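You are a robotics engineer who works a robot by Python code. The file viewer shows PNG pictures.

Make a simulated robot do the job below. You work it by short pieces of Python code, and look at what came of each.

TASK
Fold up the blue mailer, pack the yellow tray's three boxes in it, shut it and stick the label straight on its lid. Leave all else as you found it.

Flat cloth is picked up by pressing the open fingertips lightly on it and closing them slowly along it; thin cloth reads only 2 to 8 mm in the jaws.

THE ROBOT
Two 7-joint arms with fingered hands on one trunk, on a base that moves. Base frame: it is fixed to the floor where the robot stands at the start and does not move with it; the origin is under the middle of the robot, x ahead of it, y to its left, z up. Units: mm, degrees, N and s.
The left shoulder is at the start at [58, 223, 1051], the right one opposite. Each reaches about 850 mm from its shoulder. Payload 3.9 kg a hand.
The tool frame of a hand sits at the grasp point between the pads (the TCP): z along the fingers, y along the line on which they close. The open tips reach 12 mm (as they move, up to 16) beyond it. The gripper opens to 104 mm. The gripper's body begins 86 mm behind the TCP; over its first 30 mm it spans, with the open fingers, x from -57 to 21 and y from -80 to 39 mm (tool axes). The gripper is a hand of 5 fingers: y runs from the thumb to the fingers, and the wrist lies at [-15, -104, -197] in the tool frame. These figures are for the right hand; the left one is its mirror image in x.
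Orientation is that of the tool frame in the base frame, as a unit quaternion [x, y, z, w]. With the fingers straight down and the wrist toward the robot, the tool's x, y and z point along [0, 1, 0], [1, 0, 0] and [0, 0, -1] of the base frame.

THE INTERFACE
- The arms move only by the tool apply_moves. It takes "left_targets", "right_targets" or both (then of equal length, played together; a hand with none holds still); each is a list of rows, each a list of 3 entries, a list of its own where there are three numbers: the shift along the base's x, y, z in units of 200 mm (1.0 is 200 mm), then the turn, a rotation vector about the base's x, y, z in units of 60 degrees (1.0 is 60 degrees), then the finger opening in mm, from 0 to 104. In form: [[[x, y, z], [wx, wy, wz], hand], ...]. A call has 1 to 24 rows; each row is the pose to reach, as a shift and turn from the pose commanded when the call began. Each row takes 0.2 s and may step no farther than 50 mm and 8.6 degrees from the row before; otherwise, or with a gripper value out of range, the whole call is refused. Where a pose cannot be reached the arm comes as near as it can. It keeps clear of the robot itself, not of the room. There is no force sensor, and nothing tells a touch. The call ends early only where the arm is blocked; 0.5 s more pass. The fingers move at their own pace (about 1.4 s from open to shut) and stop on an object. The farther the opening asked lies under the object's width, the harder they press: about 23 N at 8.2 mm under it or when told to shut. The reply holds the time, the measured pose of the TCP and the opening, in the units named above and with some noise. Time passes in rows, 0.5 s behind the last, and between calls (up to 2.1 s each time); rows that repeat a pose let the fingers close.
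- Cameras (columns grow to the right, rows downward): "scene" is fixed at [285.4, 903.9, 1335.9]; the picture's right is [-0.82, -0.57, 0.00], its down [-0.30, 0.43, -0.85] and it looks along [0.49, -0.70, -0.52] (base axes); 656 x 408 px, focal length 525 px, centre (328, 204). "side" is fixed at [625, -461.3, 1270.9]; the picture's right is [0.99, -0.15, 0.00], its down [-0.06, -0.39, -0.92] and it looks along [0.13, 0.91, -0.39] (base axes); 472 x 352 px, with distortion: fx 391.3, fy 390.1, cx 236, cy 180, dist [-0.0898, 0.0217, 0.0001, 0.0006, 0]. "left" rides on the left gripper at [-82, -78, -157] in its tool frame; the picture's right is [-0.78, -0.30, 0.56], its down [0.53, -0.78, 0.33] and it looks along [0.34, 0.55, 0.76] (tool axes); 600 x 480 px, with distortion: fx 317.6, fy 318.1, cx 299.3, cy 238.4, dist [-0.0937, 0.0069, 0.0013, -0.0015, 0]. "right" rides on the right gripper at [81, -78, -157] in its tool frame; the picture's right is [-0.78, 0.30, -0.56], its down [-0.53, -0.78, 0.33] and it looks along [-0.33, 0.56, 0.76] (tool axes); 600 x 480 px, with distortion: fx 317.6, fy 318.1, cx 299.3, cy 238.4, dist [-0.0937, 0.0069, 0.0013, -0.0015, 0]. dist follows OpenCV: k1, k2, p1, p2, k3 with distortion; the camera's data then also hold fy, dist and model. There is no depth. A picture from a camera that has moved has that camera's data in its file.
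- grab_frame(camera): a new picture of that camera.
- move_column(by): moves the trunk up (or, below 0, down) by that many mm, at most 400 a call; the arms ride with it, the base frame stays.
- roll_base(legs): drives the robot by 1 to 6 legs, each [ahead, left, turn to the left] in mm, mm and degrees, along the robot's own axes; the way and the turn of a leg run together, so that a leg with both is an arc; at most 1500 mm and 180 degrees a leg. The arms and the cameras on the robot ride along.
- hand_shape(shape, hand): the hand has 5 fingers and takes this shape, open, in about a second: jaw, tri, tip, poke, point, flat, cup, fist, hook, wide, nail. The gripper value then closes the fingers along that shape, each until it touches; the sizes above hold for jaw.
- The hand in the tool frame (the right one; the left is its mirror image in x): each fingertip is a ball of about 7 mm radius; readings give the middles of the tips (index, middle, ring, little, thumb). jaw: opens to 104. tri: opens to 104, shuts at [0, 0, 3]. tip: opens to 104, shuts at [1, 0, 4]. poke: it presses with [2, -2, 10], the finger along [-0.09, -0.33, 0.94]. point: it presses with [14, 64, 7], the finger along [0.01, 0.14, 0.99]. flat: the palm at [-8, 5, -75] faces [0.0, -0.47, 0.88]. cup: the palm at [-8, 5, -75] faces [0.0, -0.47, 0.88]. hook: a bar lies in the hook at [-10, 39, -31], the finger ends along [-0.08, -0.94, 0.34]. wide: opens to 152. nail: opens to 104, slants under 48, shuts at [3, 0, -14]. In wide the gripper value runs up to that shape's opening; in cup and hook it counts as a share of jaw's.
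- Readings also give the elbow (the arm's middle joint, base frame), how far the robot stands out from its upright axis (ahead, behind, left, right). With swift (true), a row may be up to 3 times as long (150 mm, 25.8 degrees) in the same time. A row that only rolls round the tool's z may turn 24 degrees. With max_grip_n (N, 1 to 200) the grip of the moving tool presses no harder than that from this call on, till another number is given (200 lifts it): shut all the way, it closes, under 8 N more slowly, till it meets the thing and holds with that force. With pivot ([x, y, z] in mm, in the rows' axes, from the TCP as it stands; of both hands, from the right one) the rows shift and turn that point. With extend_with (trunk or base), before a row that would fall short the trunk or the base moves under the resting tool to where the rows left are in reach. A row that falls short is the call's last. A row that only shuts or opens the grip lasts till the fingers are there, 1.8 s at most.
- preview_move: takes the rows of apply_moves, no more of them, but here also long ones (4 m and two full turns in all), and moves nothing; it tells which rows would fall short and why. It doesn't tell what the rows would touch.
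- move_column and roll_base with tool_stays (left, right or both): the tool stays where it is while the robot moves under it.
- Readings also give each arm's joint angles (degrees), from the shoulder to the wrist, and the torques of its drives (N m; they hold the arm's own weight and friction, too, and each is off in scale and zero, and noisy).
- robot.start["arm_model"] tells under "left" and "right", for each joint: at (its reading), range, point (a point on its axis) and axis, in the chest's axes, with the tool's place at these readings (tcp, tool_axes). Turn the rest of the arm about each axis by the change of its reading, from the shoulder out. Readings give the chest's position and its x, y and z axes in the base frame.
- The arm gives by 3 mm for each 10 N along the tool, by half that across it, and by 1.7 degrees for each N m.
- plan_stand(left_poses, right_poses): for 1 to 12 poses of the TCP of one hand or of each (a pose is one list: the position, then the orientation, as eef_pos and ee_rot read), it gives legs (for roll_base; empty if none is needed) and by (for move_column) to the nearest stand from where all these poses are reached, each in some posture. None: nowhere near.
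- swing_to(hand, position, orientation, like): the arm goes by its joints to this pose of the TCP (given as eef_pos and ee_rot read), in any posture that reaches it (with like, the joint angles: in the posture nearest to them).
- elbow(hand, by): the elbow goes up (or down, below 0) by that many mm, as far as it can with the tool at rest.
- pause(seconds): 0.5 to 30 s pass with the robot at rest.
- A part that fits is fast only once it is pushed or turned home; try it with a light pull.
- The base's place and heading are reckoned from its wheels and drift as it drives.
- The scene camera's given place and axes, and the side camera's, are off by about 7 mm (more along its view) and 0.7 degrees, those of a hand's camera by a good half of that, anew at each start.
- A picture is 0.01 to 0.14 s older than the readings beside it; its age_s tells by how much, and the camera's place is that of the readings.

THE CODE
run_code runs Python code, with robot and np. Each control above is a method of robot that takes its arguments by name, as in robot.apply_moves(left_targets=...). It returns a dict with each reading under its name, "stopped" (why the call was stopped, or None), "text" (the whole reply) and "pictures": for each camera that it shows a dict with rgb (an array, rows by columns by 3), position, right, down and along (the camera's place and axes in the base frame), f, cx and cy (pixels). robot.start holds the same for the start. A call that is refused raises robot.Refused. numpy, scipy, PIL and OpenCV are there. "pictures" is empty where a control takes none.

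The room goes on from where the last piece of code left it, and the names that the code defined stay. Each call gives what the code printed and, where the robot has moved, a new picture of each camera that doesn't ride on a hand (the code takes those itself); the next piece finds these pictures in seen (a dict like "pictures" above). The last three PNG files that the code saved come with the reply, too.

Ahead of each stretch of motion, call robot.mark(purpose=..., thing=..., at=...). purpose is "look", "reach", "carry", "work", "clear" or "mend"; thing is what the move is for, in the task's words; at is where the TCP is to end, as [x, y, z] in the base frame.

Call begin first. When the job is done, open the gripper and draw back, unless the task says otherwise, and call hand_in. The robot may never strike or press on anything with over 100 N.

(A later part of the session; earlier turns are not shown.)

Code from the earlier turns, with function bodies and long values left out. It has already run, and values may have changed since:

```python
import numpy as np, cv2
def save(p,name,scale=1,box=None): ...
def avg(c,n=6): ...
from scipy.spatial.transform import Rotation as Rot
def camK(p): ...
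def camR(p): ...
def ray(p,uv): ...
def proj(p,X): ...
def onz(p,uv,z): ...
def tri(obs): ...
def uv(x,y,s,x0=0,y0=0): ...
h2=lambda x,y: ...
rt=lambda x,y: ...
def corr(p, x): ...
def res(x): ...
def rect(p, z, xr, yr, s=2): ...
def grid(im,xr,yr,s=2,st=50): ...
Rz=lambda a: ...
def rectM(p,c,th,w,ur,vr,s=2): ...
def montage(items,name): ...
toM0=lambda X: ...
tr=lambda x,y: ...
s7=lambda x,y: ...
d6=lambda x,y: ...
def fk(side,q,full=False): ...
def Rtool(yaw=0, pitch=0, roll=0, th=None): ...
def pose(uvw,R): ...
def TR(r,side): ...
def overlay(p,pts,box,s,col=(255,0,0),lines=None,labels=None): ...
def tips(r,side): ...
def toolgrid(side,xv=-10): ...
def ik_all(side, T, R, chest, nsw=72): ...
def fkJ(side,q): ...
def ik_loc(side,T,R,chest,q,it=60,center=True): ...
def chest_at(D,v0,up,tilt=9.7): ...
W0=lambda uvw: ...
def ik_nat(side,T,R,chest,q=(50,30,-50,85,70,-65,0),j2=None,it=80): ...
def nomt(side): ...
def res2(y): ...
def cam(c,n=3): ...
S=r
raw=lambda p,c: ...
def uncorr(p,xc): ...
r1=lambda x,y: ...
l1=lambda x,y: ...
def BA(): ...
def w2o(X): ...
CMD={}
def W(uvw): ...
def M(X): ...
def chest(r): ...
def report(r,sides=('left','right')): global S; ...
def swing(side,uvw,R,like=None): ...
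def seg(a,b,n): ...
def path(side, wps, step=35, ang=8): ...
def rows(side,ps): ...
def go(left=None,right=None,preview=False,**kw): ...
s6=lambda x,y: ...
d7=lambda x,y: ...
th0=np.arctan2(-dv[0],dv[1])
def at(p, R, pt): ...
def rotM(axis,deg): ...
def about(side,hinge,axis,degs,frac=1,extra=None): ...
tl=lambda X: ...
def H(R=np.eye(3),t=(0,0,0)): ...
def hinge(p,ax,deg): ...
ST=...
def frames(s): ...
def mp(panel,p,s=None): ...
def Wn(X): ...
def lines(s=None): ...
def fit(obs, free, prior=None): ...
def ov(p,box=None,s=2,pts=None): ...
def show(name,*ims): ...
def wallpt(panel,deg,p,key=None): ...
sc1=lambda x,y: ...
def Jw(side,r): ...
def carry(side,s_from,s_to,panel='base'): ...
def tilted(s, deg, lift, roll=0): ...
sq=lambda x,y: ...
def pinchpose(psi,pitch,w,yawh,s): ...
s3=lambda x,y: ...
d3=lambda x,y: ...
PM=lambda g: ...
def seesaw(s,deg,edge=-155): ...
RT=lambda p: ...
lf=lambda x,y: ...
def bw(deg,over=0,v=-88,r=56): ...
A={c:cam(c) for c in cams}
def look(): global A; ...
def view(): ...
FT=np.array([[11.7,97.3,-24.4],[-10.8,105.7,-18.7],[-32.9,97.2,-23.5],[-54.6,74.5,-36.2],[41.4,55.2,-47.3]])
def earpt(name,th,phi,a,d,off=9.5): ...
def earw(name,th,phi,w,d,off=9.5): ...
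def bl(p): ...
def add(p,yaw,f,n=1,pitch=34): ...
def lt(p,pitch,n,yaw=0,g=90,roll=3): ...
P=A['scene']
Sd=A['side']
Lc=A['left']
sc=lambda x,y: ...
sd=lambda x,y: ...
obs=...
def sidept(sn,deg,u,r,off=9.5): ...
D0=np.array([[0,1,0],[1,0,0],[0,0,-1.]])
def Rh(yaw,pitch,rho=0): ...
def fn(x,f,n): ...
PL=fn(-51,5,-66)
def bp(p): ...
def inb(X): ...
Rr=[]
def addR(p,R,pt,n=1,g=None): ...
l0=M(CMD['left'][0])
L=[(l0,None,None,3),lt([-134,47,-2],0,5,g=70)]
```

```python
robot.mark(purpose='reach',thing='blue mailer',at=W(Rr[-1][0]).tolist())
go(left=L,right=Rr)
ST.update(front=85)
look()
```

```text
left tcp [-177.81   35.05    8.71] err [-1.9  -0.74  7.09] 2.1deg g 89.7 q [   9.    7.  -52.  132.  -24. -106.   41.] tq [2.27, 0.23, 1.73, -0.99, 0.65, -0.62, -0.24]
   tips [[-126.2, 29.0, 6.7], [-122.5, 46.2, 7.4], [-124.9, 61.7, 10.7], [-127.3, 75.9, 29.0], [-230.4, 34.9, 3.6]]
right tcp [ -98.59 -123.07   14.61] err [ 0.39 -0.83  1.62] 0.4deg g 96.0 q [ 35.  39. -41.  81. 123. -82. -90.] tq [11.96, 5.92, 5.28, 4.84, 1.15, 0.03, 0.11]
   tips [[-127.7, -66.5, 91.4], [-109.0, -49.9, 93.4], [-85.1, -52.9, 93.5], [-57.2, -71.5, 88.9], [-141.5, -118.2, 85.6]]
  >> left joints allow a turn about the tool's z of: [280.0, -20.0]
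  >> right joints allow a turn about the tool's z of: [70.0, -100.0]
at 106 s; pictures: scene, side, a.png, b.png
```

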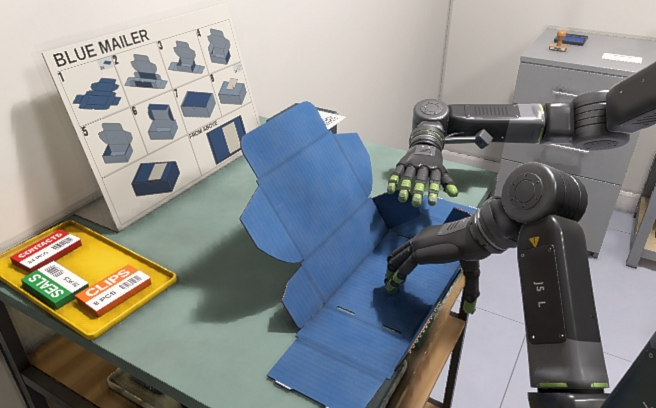

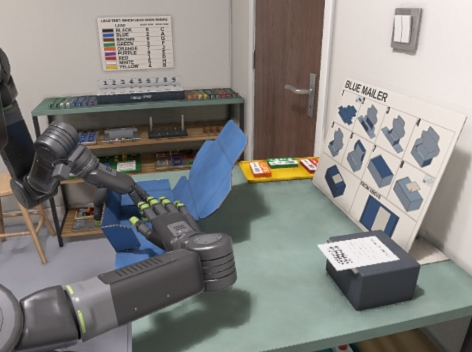

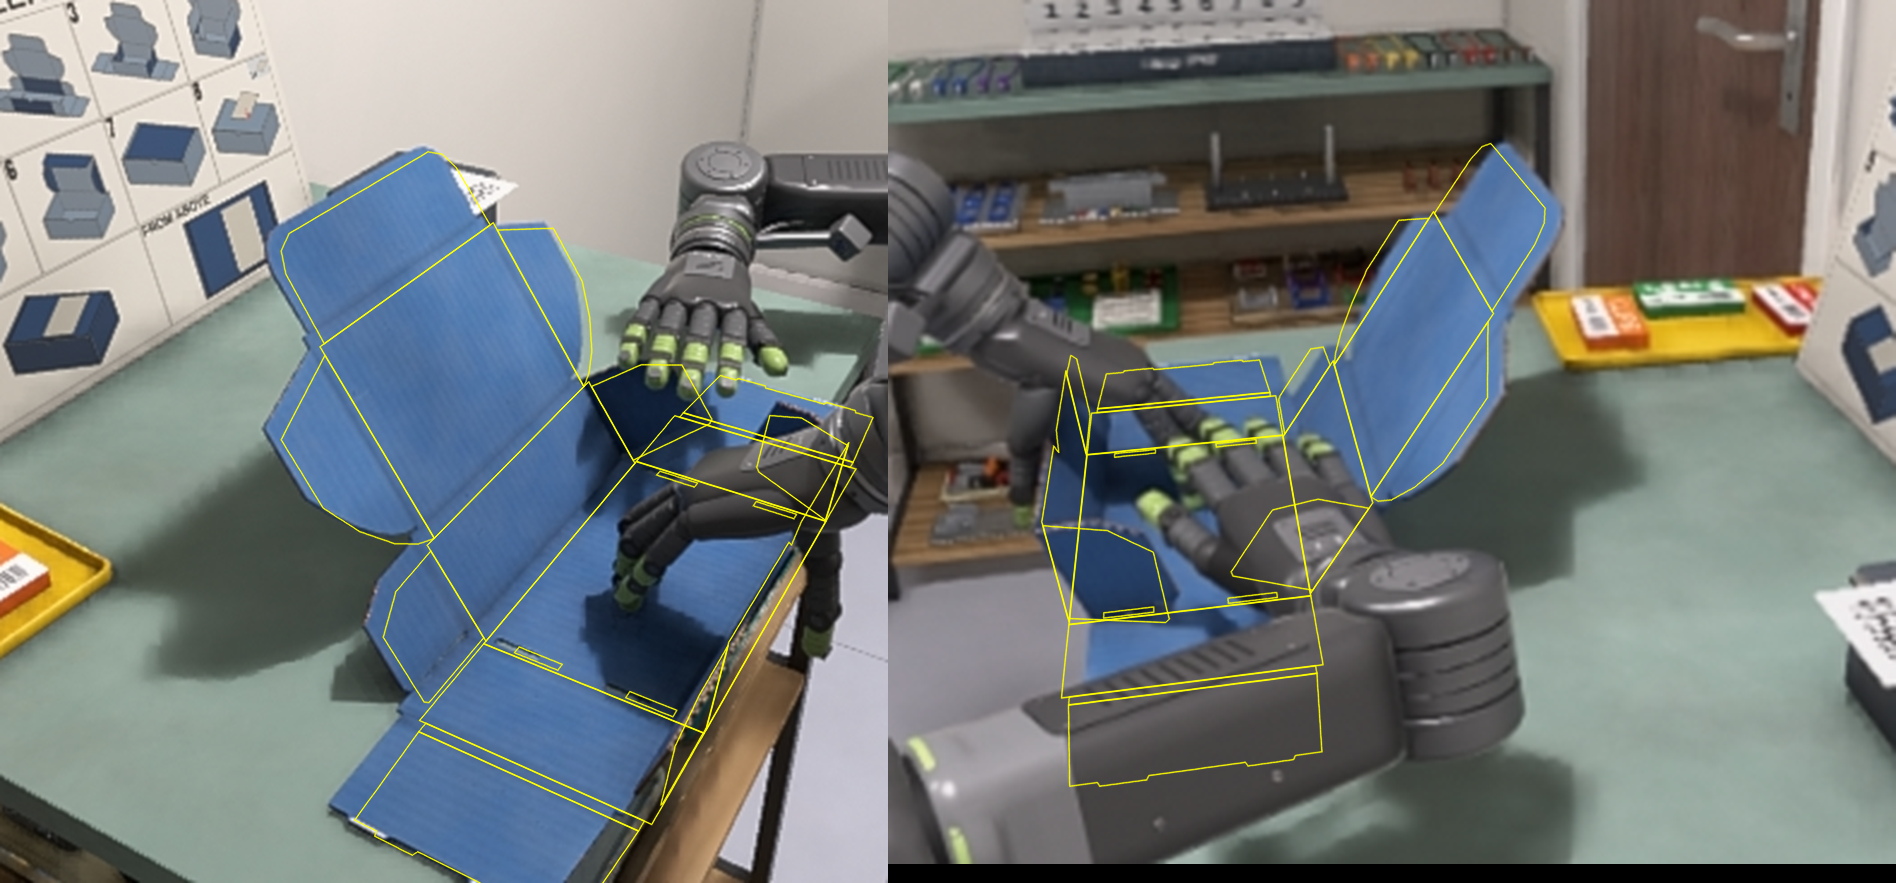

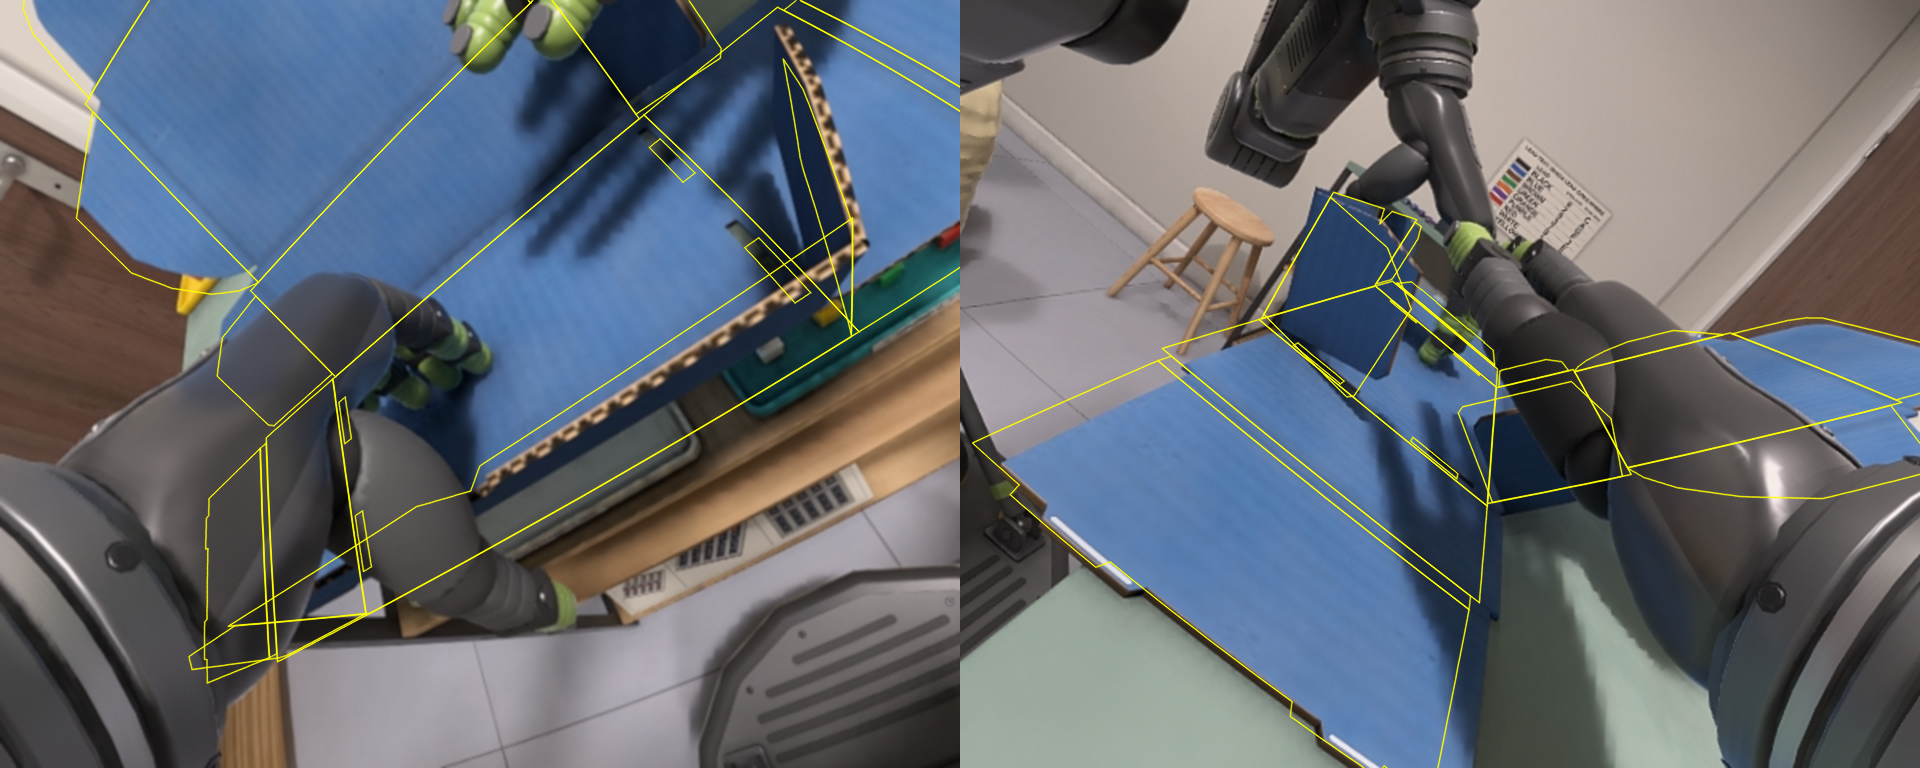

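```python
save(A['scene'],'a.png',4,(220,90,520,408)); save(A['right'],'b.png',2.5); save(A['left'],'c.png',2.5)
```

```text
at 106 s; pictures: a.png, b.png, c.png
```

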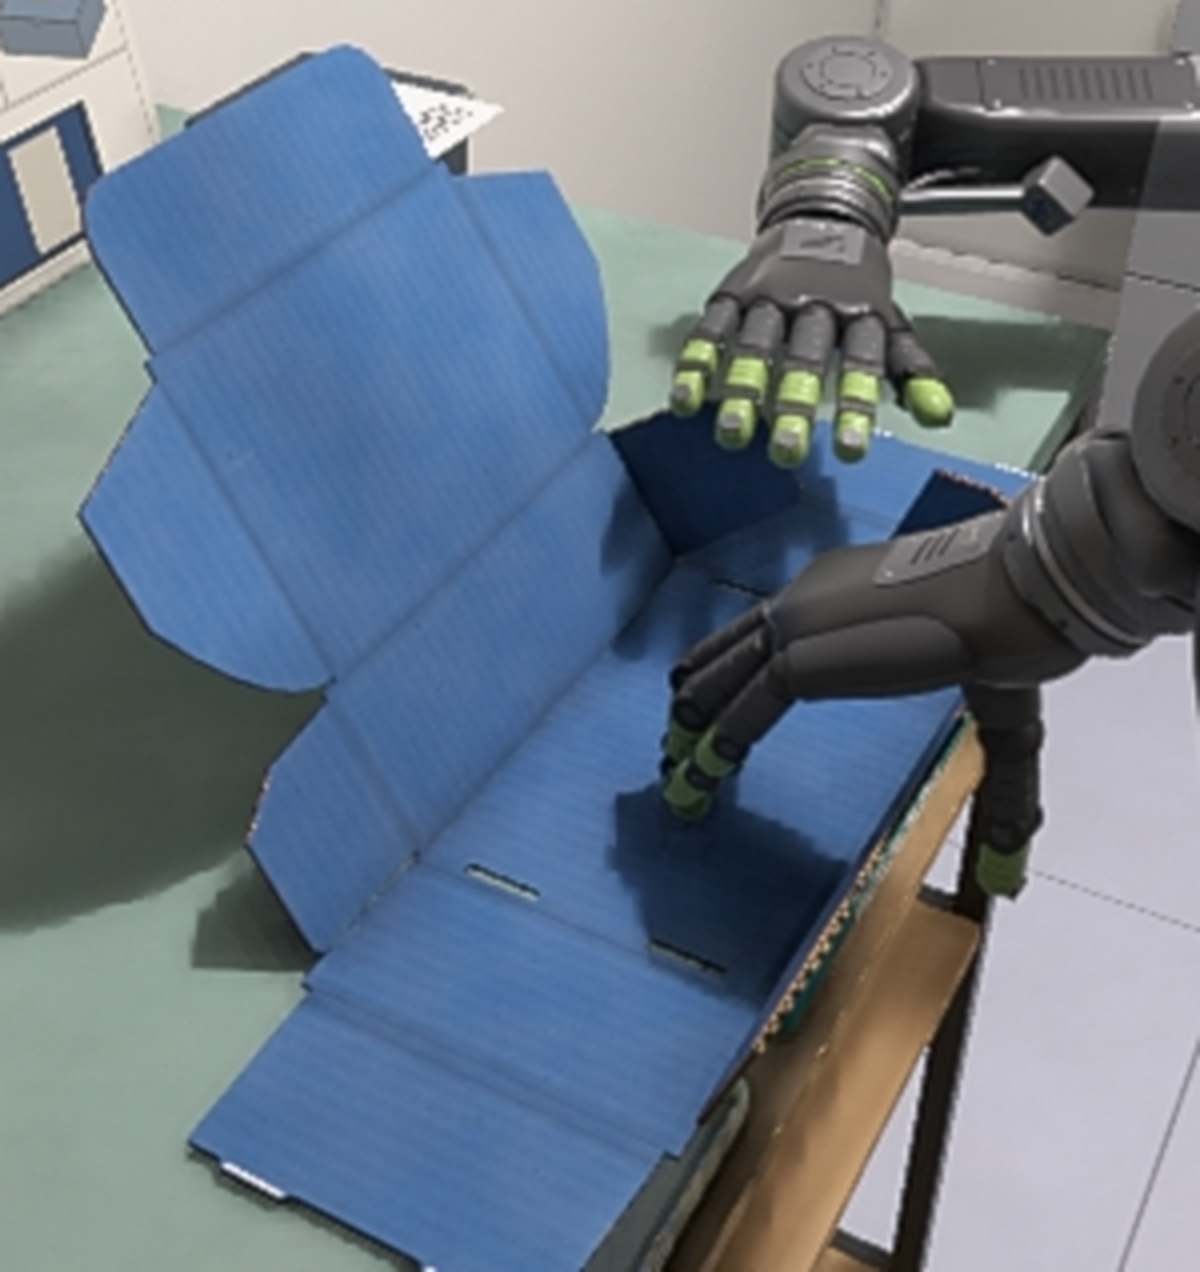

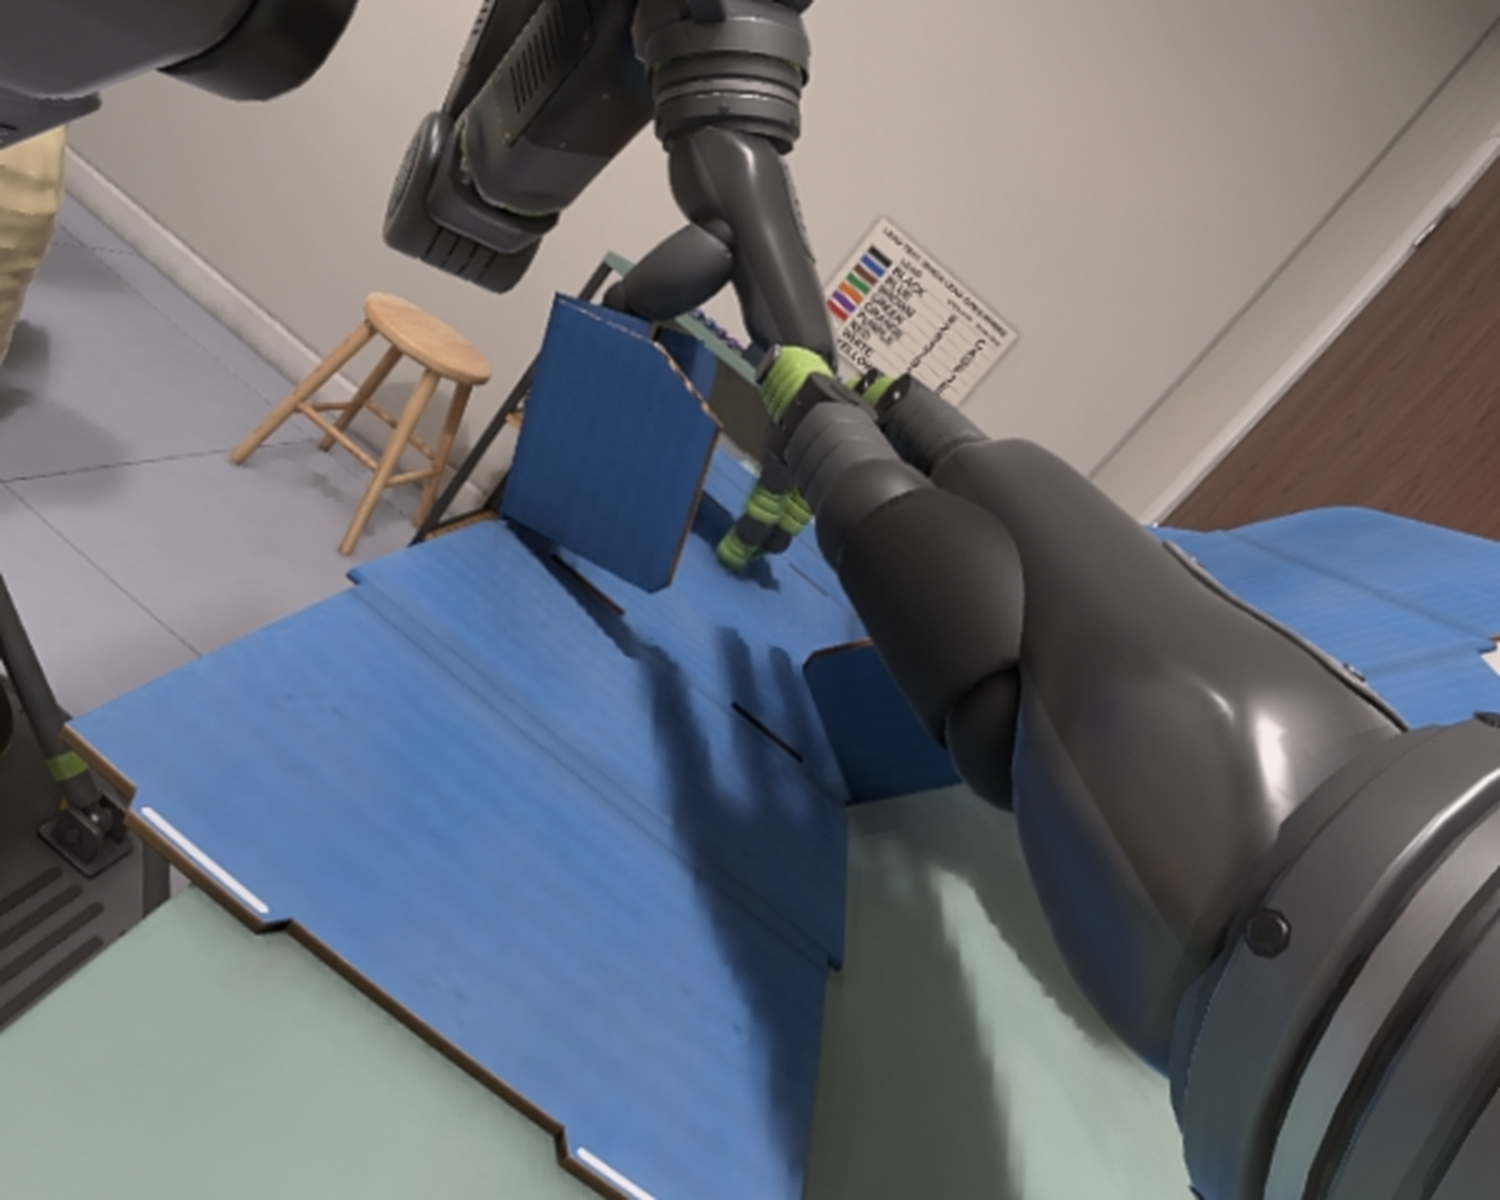

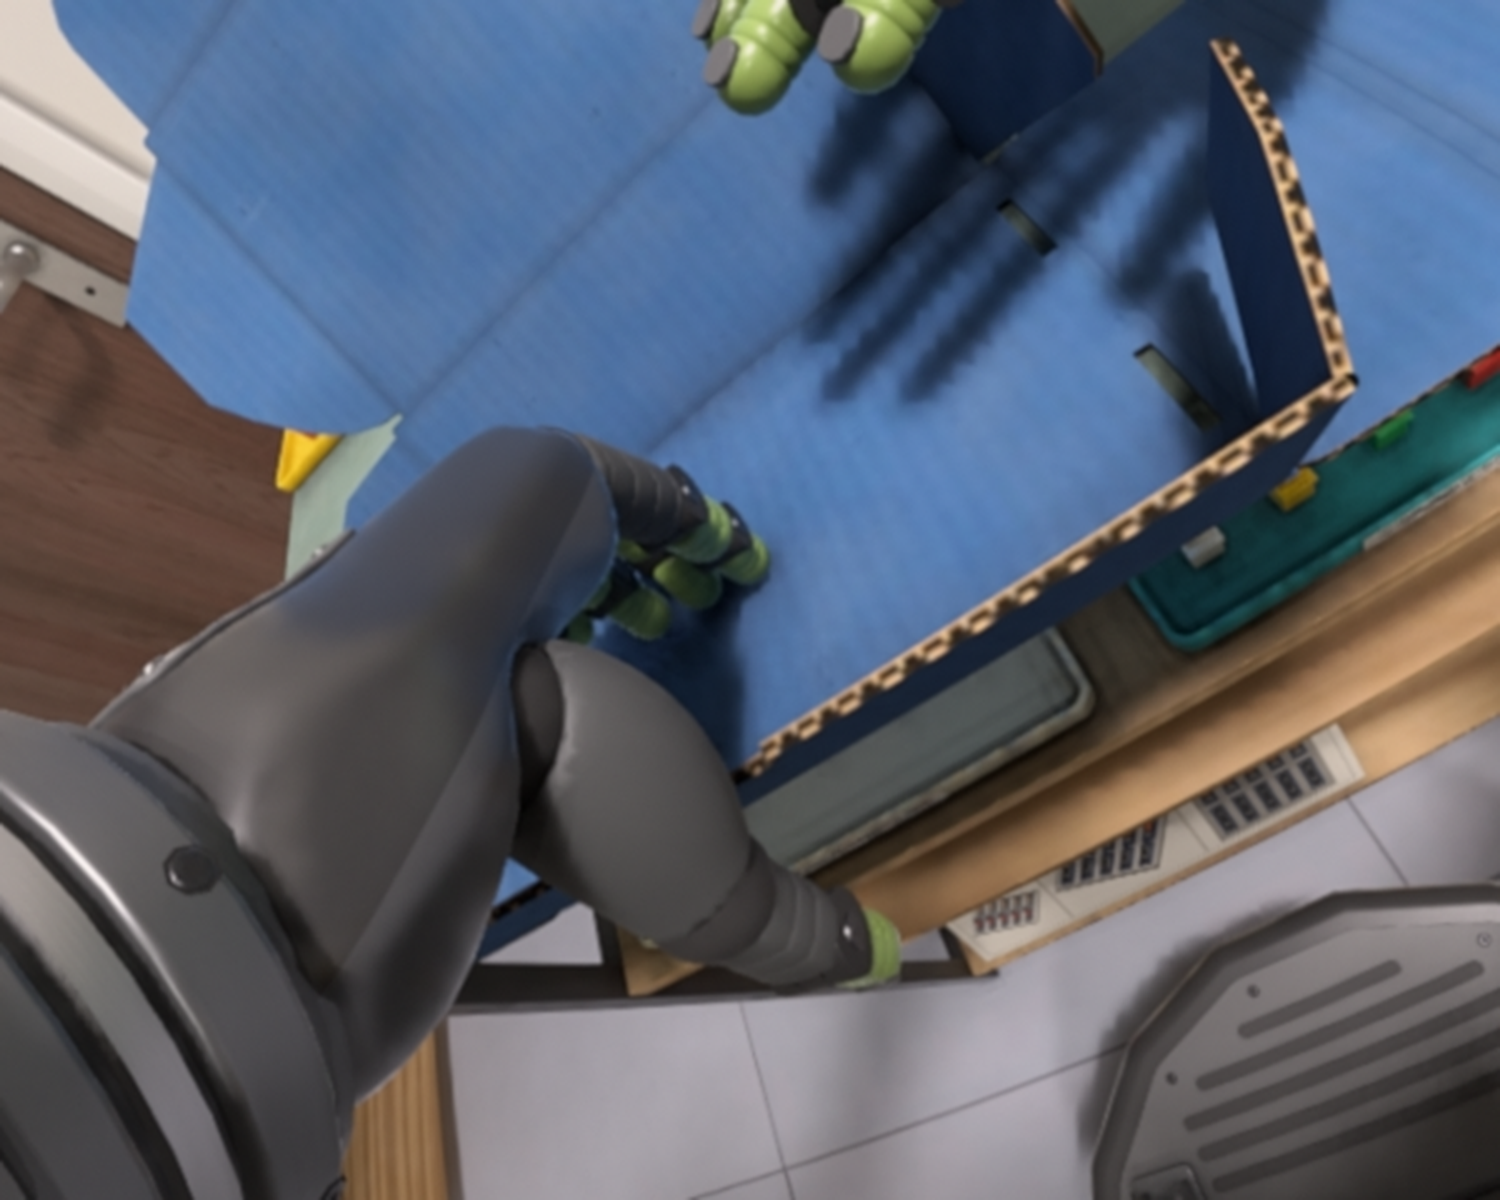

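```python
P=A['scene'];Rc=A['right'];Lc=A['left']
obs=[(P,sc(418,853),'base',(68,105.7)),(P,sc(503,881),'base',(35,101.7)),(P,sc(689,956),'base',(-35,101.7)),(P,sc(190,1143),'base',(60,248)),(P,sc(304,985),'base',(68,176)),(P,sc(680,1156),'base',(-68,176)),
(Rc,lf(66,722),'base',(-60,-248)),(Rc,lf(349,573),'base',(-68,-176)),(Rc,lf(843,966),'base',(68,-176)),(Rc,lf(767,731),'base',(35,-101.7)),(Rc,lf(588,584),'base',(-35,-101.7)),
(Lc,lf(1027,227),'base',(35,-101.7)),(Lc,lf(1178,388),'base',(-35,-101.7)),
(P,sc(332,680),'back',(135.5,97)),(P,sc(595,430),'back',(135.5,-97)),(Lc,lf(400,415),'back',(135.5,97)),
(Rc,lf(557,294),'front',(-134,-104.5)),(Lc,lf(1347,385),'front',(-134,-104.5)),
(Rc,lf(719,428),'earRF',(-116.5,-166.7)),(Lc,lf(1220,42),'earRF',(-116.5,-166.7)),(Rc,lf(671,584),'earRF',(-73,-166.7)),
(Rc,lf(803,666),'earRB',(73,-166.7)),(Lc,lf(1098,58),'earRB',(73,-166.7))]
fit(obs,['u','v','yaw','back','front','earRF','earRB'])
Rr=[]
addR([79,-123,75],Rh(106,37),PL,1); addR([79,-122,68.5],Rh(106,37),PL,1); addR([64,-119,68],Rh(107,37),PL,1); addR([50,-116,65.5],Rh(108,37),PL,1); addR([38,-113,60.5],Rh(108,37,2),PL,1); addR([35,-112,56],Rh(108,37,3),PL,2)
go(right=Rr,preview=True)
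```

```text
{'u': -117.2, 'v': 21.1, 'yaw': -1.4, 'back': 56.0, 'front': 70.7, 'earRF': 67.6, 'earRB': 64.5} res [[-0.7, 0.4], [-0.2, 0.2], [-0.8, 0.7], [-0.4, -0.2], [-0.5, -1.0], [-0.5, -0.1], [1.7, 2.3], [1.2, -1.2], [-0.4, 0.9], [0.0, 2.2], [0.0, 1.8], [1.4, 0.7], [1.2, 1.3], [0.9, 0.2], [-0.1, 1.1], [1.5, -0.1], [1.8, 1.4], [2.8, 3.6], [0.2, 2.2], [0.2, 4.0], [-2.6, 3.8], [2.6, -1.4], [3.9, 1.2]]
[[2.0, -86.0, 87.0], [20.0, -70.0, 88.0], [44.0, -72.0, 86.0], [73.0, -91.0, 83.0], [-12.0, -140.0, 80.0]]
[[2.0, -85.0, 81.0], [20.0, -69.0, 81.0], [44.0, -71.0, 80.0], [73.0, -90.0, 76.0], [-12.0, -139.0, 73.0]]
[[-14.0, -84.0, 80.0], [4.0, -67.0, 81.0], [28.0, -69.0, 79.0], [57.0, -87.0, 76.0], [-27.0, -138.0, 73.0]]
[[-28.0, -82.0, 78.0], [-11.0, -65.0, 78.0], [13.0, -67.0, 77.0], [42.0, -84.0, 73.0], [-41.0, -137.0, 70.0]]
[[-40.0, -79.0, 75.0], [-22.0, -62.0, 74.0], [2.0, -64.0, 72.0], [31.0, -81.0, 68.0], [-52.0, -134.0, 69.0]]
[[-43.0, -78.0, 71.0], [-25.0, -61.0, 71.0], [-1.0, -63.0, 68.0], [28.0, -80.0, 64.0], [-55.0, -132.0, 66.0]]
7 rows: every row is in reach
right fingertips at the last pose, as now bent (base frame): [[510.0, 254.0, 893.0], [527.0, 273.0, 894.0], [550.0, 273.0, 892.0], [580.0, 258.0, 886.0], [501.0, 200.0, 889.0]]
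at 107 s; pictures: scene, side
```

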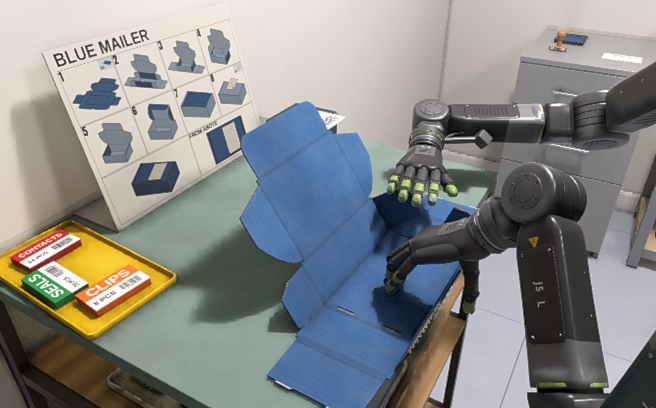

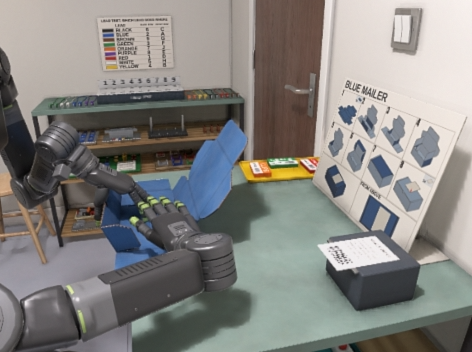

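```python
Rr=[]
addR([79,-123,77],Rh(106,37),PL,7); addR([79,-122,68.5],Rh(106,37),PL,2); addR([64,-119,68],Rh(107,37),PL,1); addR([50,-116,65.5],Rh(108,37),PL,1); addR([38,-113,60.5],Rh(108,37),PL,1); addR([35,-112,56],Rh(108,37,-2),PL,2)
L=[lt(bp([-7,26,11]),7,1),lt(bp([6,26,11]),20,2),lt(bp([6,26,3]),20,1),lt(bp([6,26,0]),10,2),lt(bp([6,26,-3.5]),-3,2)]
go(left=L,right=Rr,preview=True)
robot.mark(purpose='work',thing='blue mailer',at=W(Rr[-1][0]).tolist())
go(left=L,right=Rr)
ST.update(front=86,back=87,earRB=76)
look(); print(S['right_fingertips'])
```

```text
[[2.0, -86.0, 89.0], [20.0, -70.0, 90.0], [44.0, -72.0, 88.0], [73.0, -91.0, 85.0], [-12.0, -140.0, 82.0]]
[[2.0, -85.0, 81.0], [20.0, -69.0, 81.0], [44.0, -71.0, 80.0], [73.0, -90.0, 76.0], [-12.0, -139.0, 73.0]]
[[-14.0, -84.0, 80.0], [4.0, -67.0, 81.0], [28.0, -69.0, 79.0], [57.0, -87.0, 76.0], [-27.0, -138.0, 73.0]]
[[-28.0, -82.0, 78.0], [-11.0, -65.0, 78.0], [13.0, -67.0, 77.0], [42.0, -84.0, 73.0], [-41.0, -137.0, 70.0]]
[[-40.0, -79.0, 73.0], [-23.0, -62.0, 73.0], [1.0, -64.0, 72.0], [30.0, -81.0, 68.0], [-53.0, -134.0, 65.0]]
[[-44.0, -78.0, 66.0], [-26.0, -61.0, 67.0], [-2.0, -63.0, 67.0], [27.0, -80.0, 64.0], [-56.0, -133.0, 58.0]]
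14 rows: every row is in reach
left fingertips at the last pose, as now bent (base frame): [[553.0, 344.0, 818.0], [553.0, 361.0, 820.0], [552.0, 377.0, 823.0], [550.0, 391.0, 841.0], [449.0, 341.0, 825.0]]
right fingertips at the last pose, as now bent (base frame): [[509.0, 253.0, 887.0], [525.0, 272.0, 890.0], [549.0, 272.0, 890.0], [580.0, 257.0, 887.0], [501.0, 200.0, 881.0]]
left tcp [-160.52   35.38   11.91] err [ 1.97 -0.4   9.06] 2.1deg g 87.2 q [  12.    5.  -48.  130.  -19. -108.   39.] tq [2.53, -0.48, 0.38, -0.2, 1.02, -1.49, -0.32]
   tips [[-109.1, 29.5, 7.2], [-107.8, 46.0, 8.9], [-116.3, 62.7, 11.6], [-114.6, 77.5, 27.1], [-210.5, 35.3, 10.0]]
right tcp [-130.68 -112.2    -8.69] err [-0.83 -0.84  3.06] 0.7deg g 96.0 q [ 30.  40. -42.  86. 122. -79. -95.] tq [9.0, 6.51, 4.48, 4.16, 0.27, 0.38, 0.35]
   tips [[-164.5, -57.3, 67.3], [-146.5, -40.1, 70.1], [-122.5, -42.4, 71.3], [-94.3, -59.7, 68.4], [-176.5, -109.3, 60.6]]
  >> left joints allow a turn about the tool's z of: [270.0, -20.0]
  >> right joints allow a turn about the tool's z of: [70.0, -100.0]
[[11.7, 96.1, -23.7], [-10.8, 105.8, -18.7], [-33.0, 98.2, -24.5], [-54.3, 75.8, -36.5], [39.4, 56.2, -46.9]]
at 110 s; pictures: scene, side, a.png, b.png
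```

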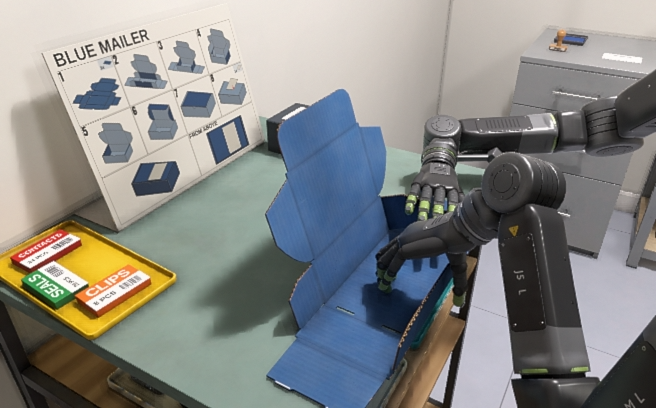

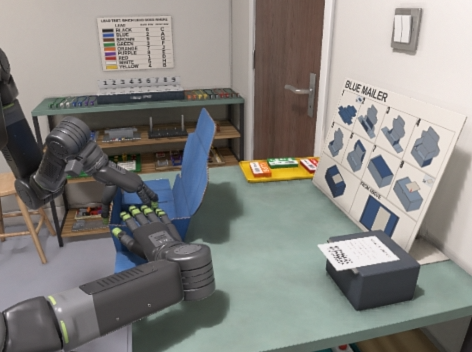

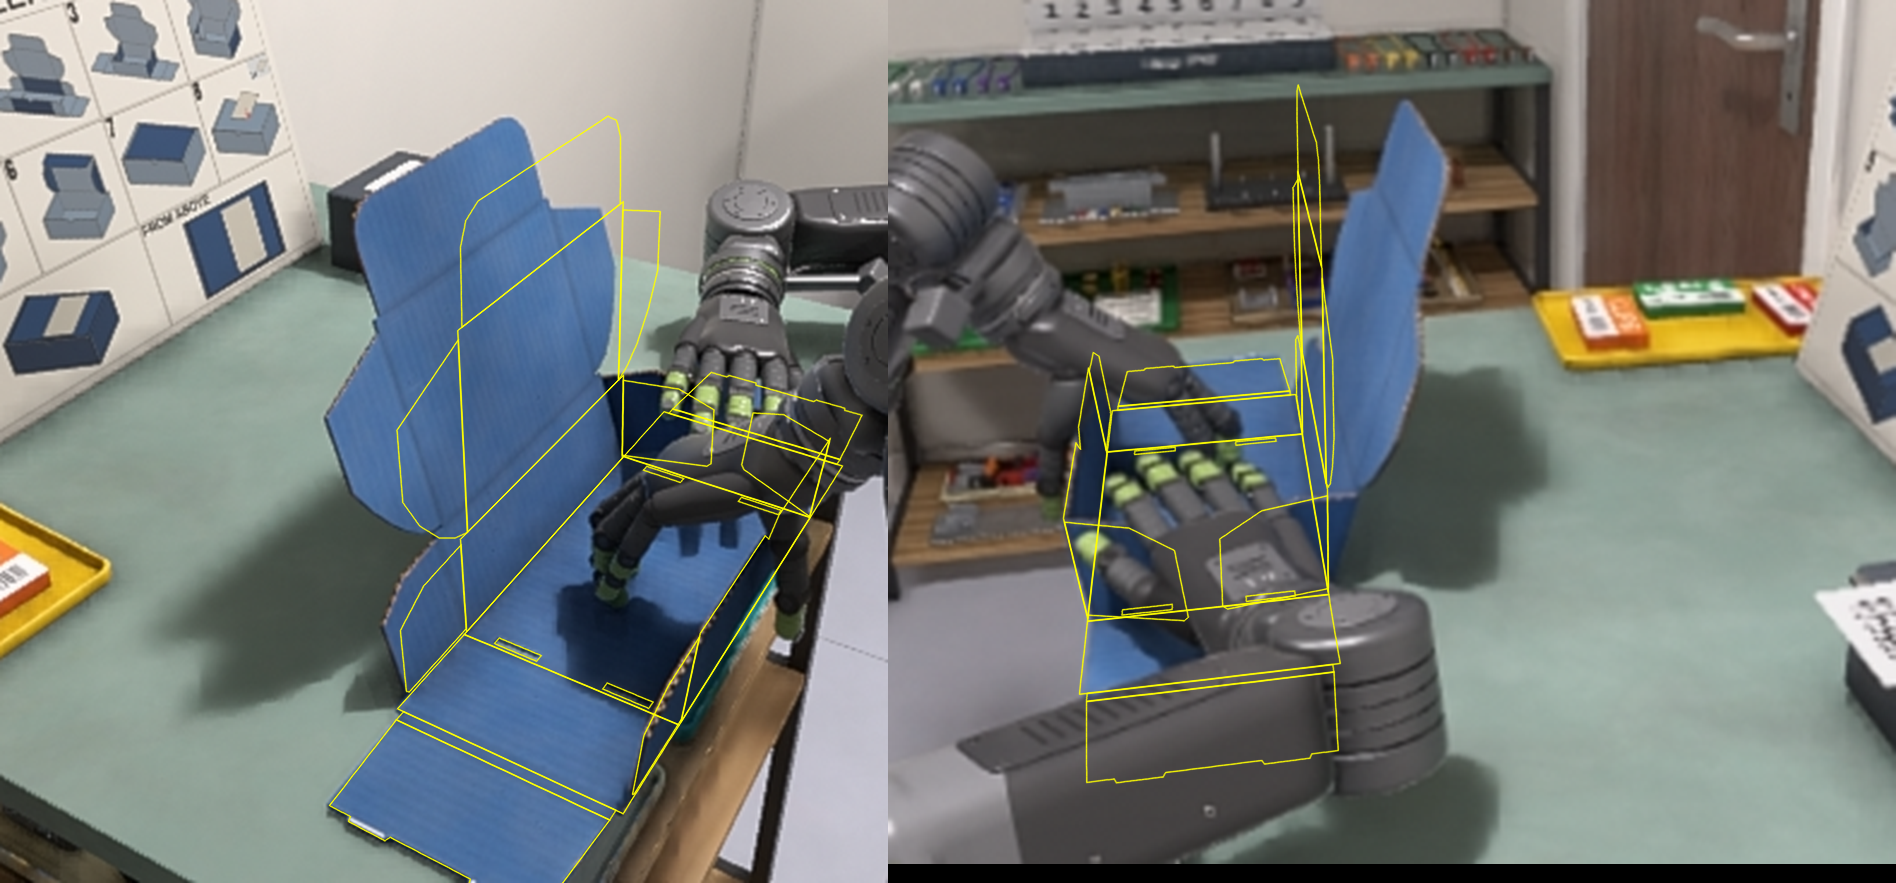

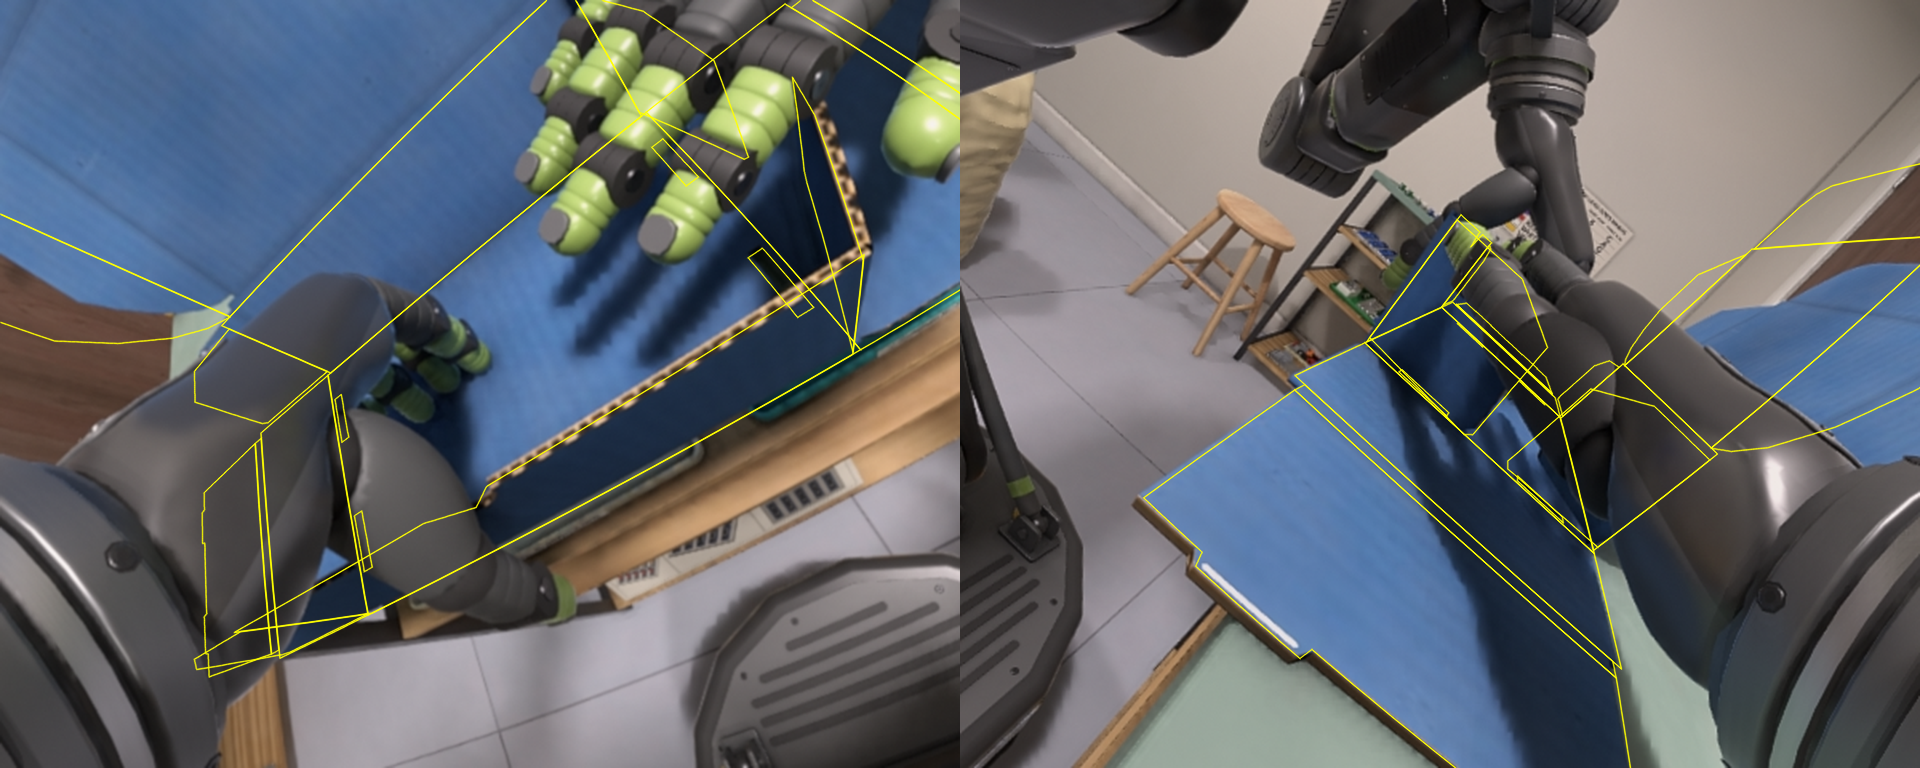

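```python
save(A['scene'],'a.png',10,(360,140,480,260)); save(A['side'],'b.png',10,(95,175,215,275)); save(A['right'],'c.png',4,(230,110,480,370))
```

```text
at 110 s; pictures: a.png, b.png, c.png
```

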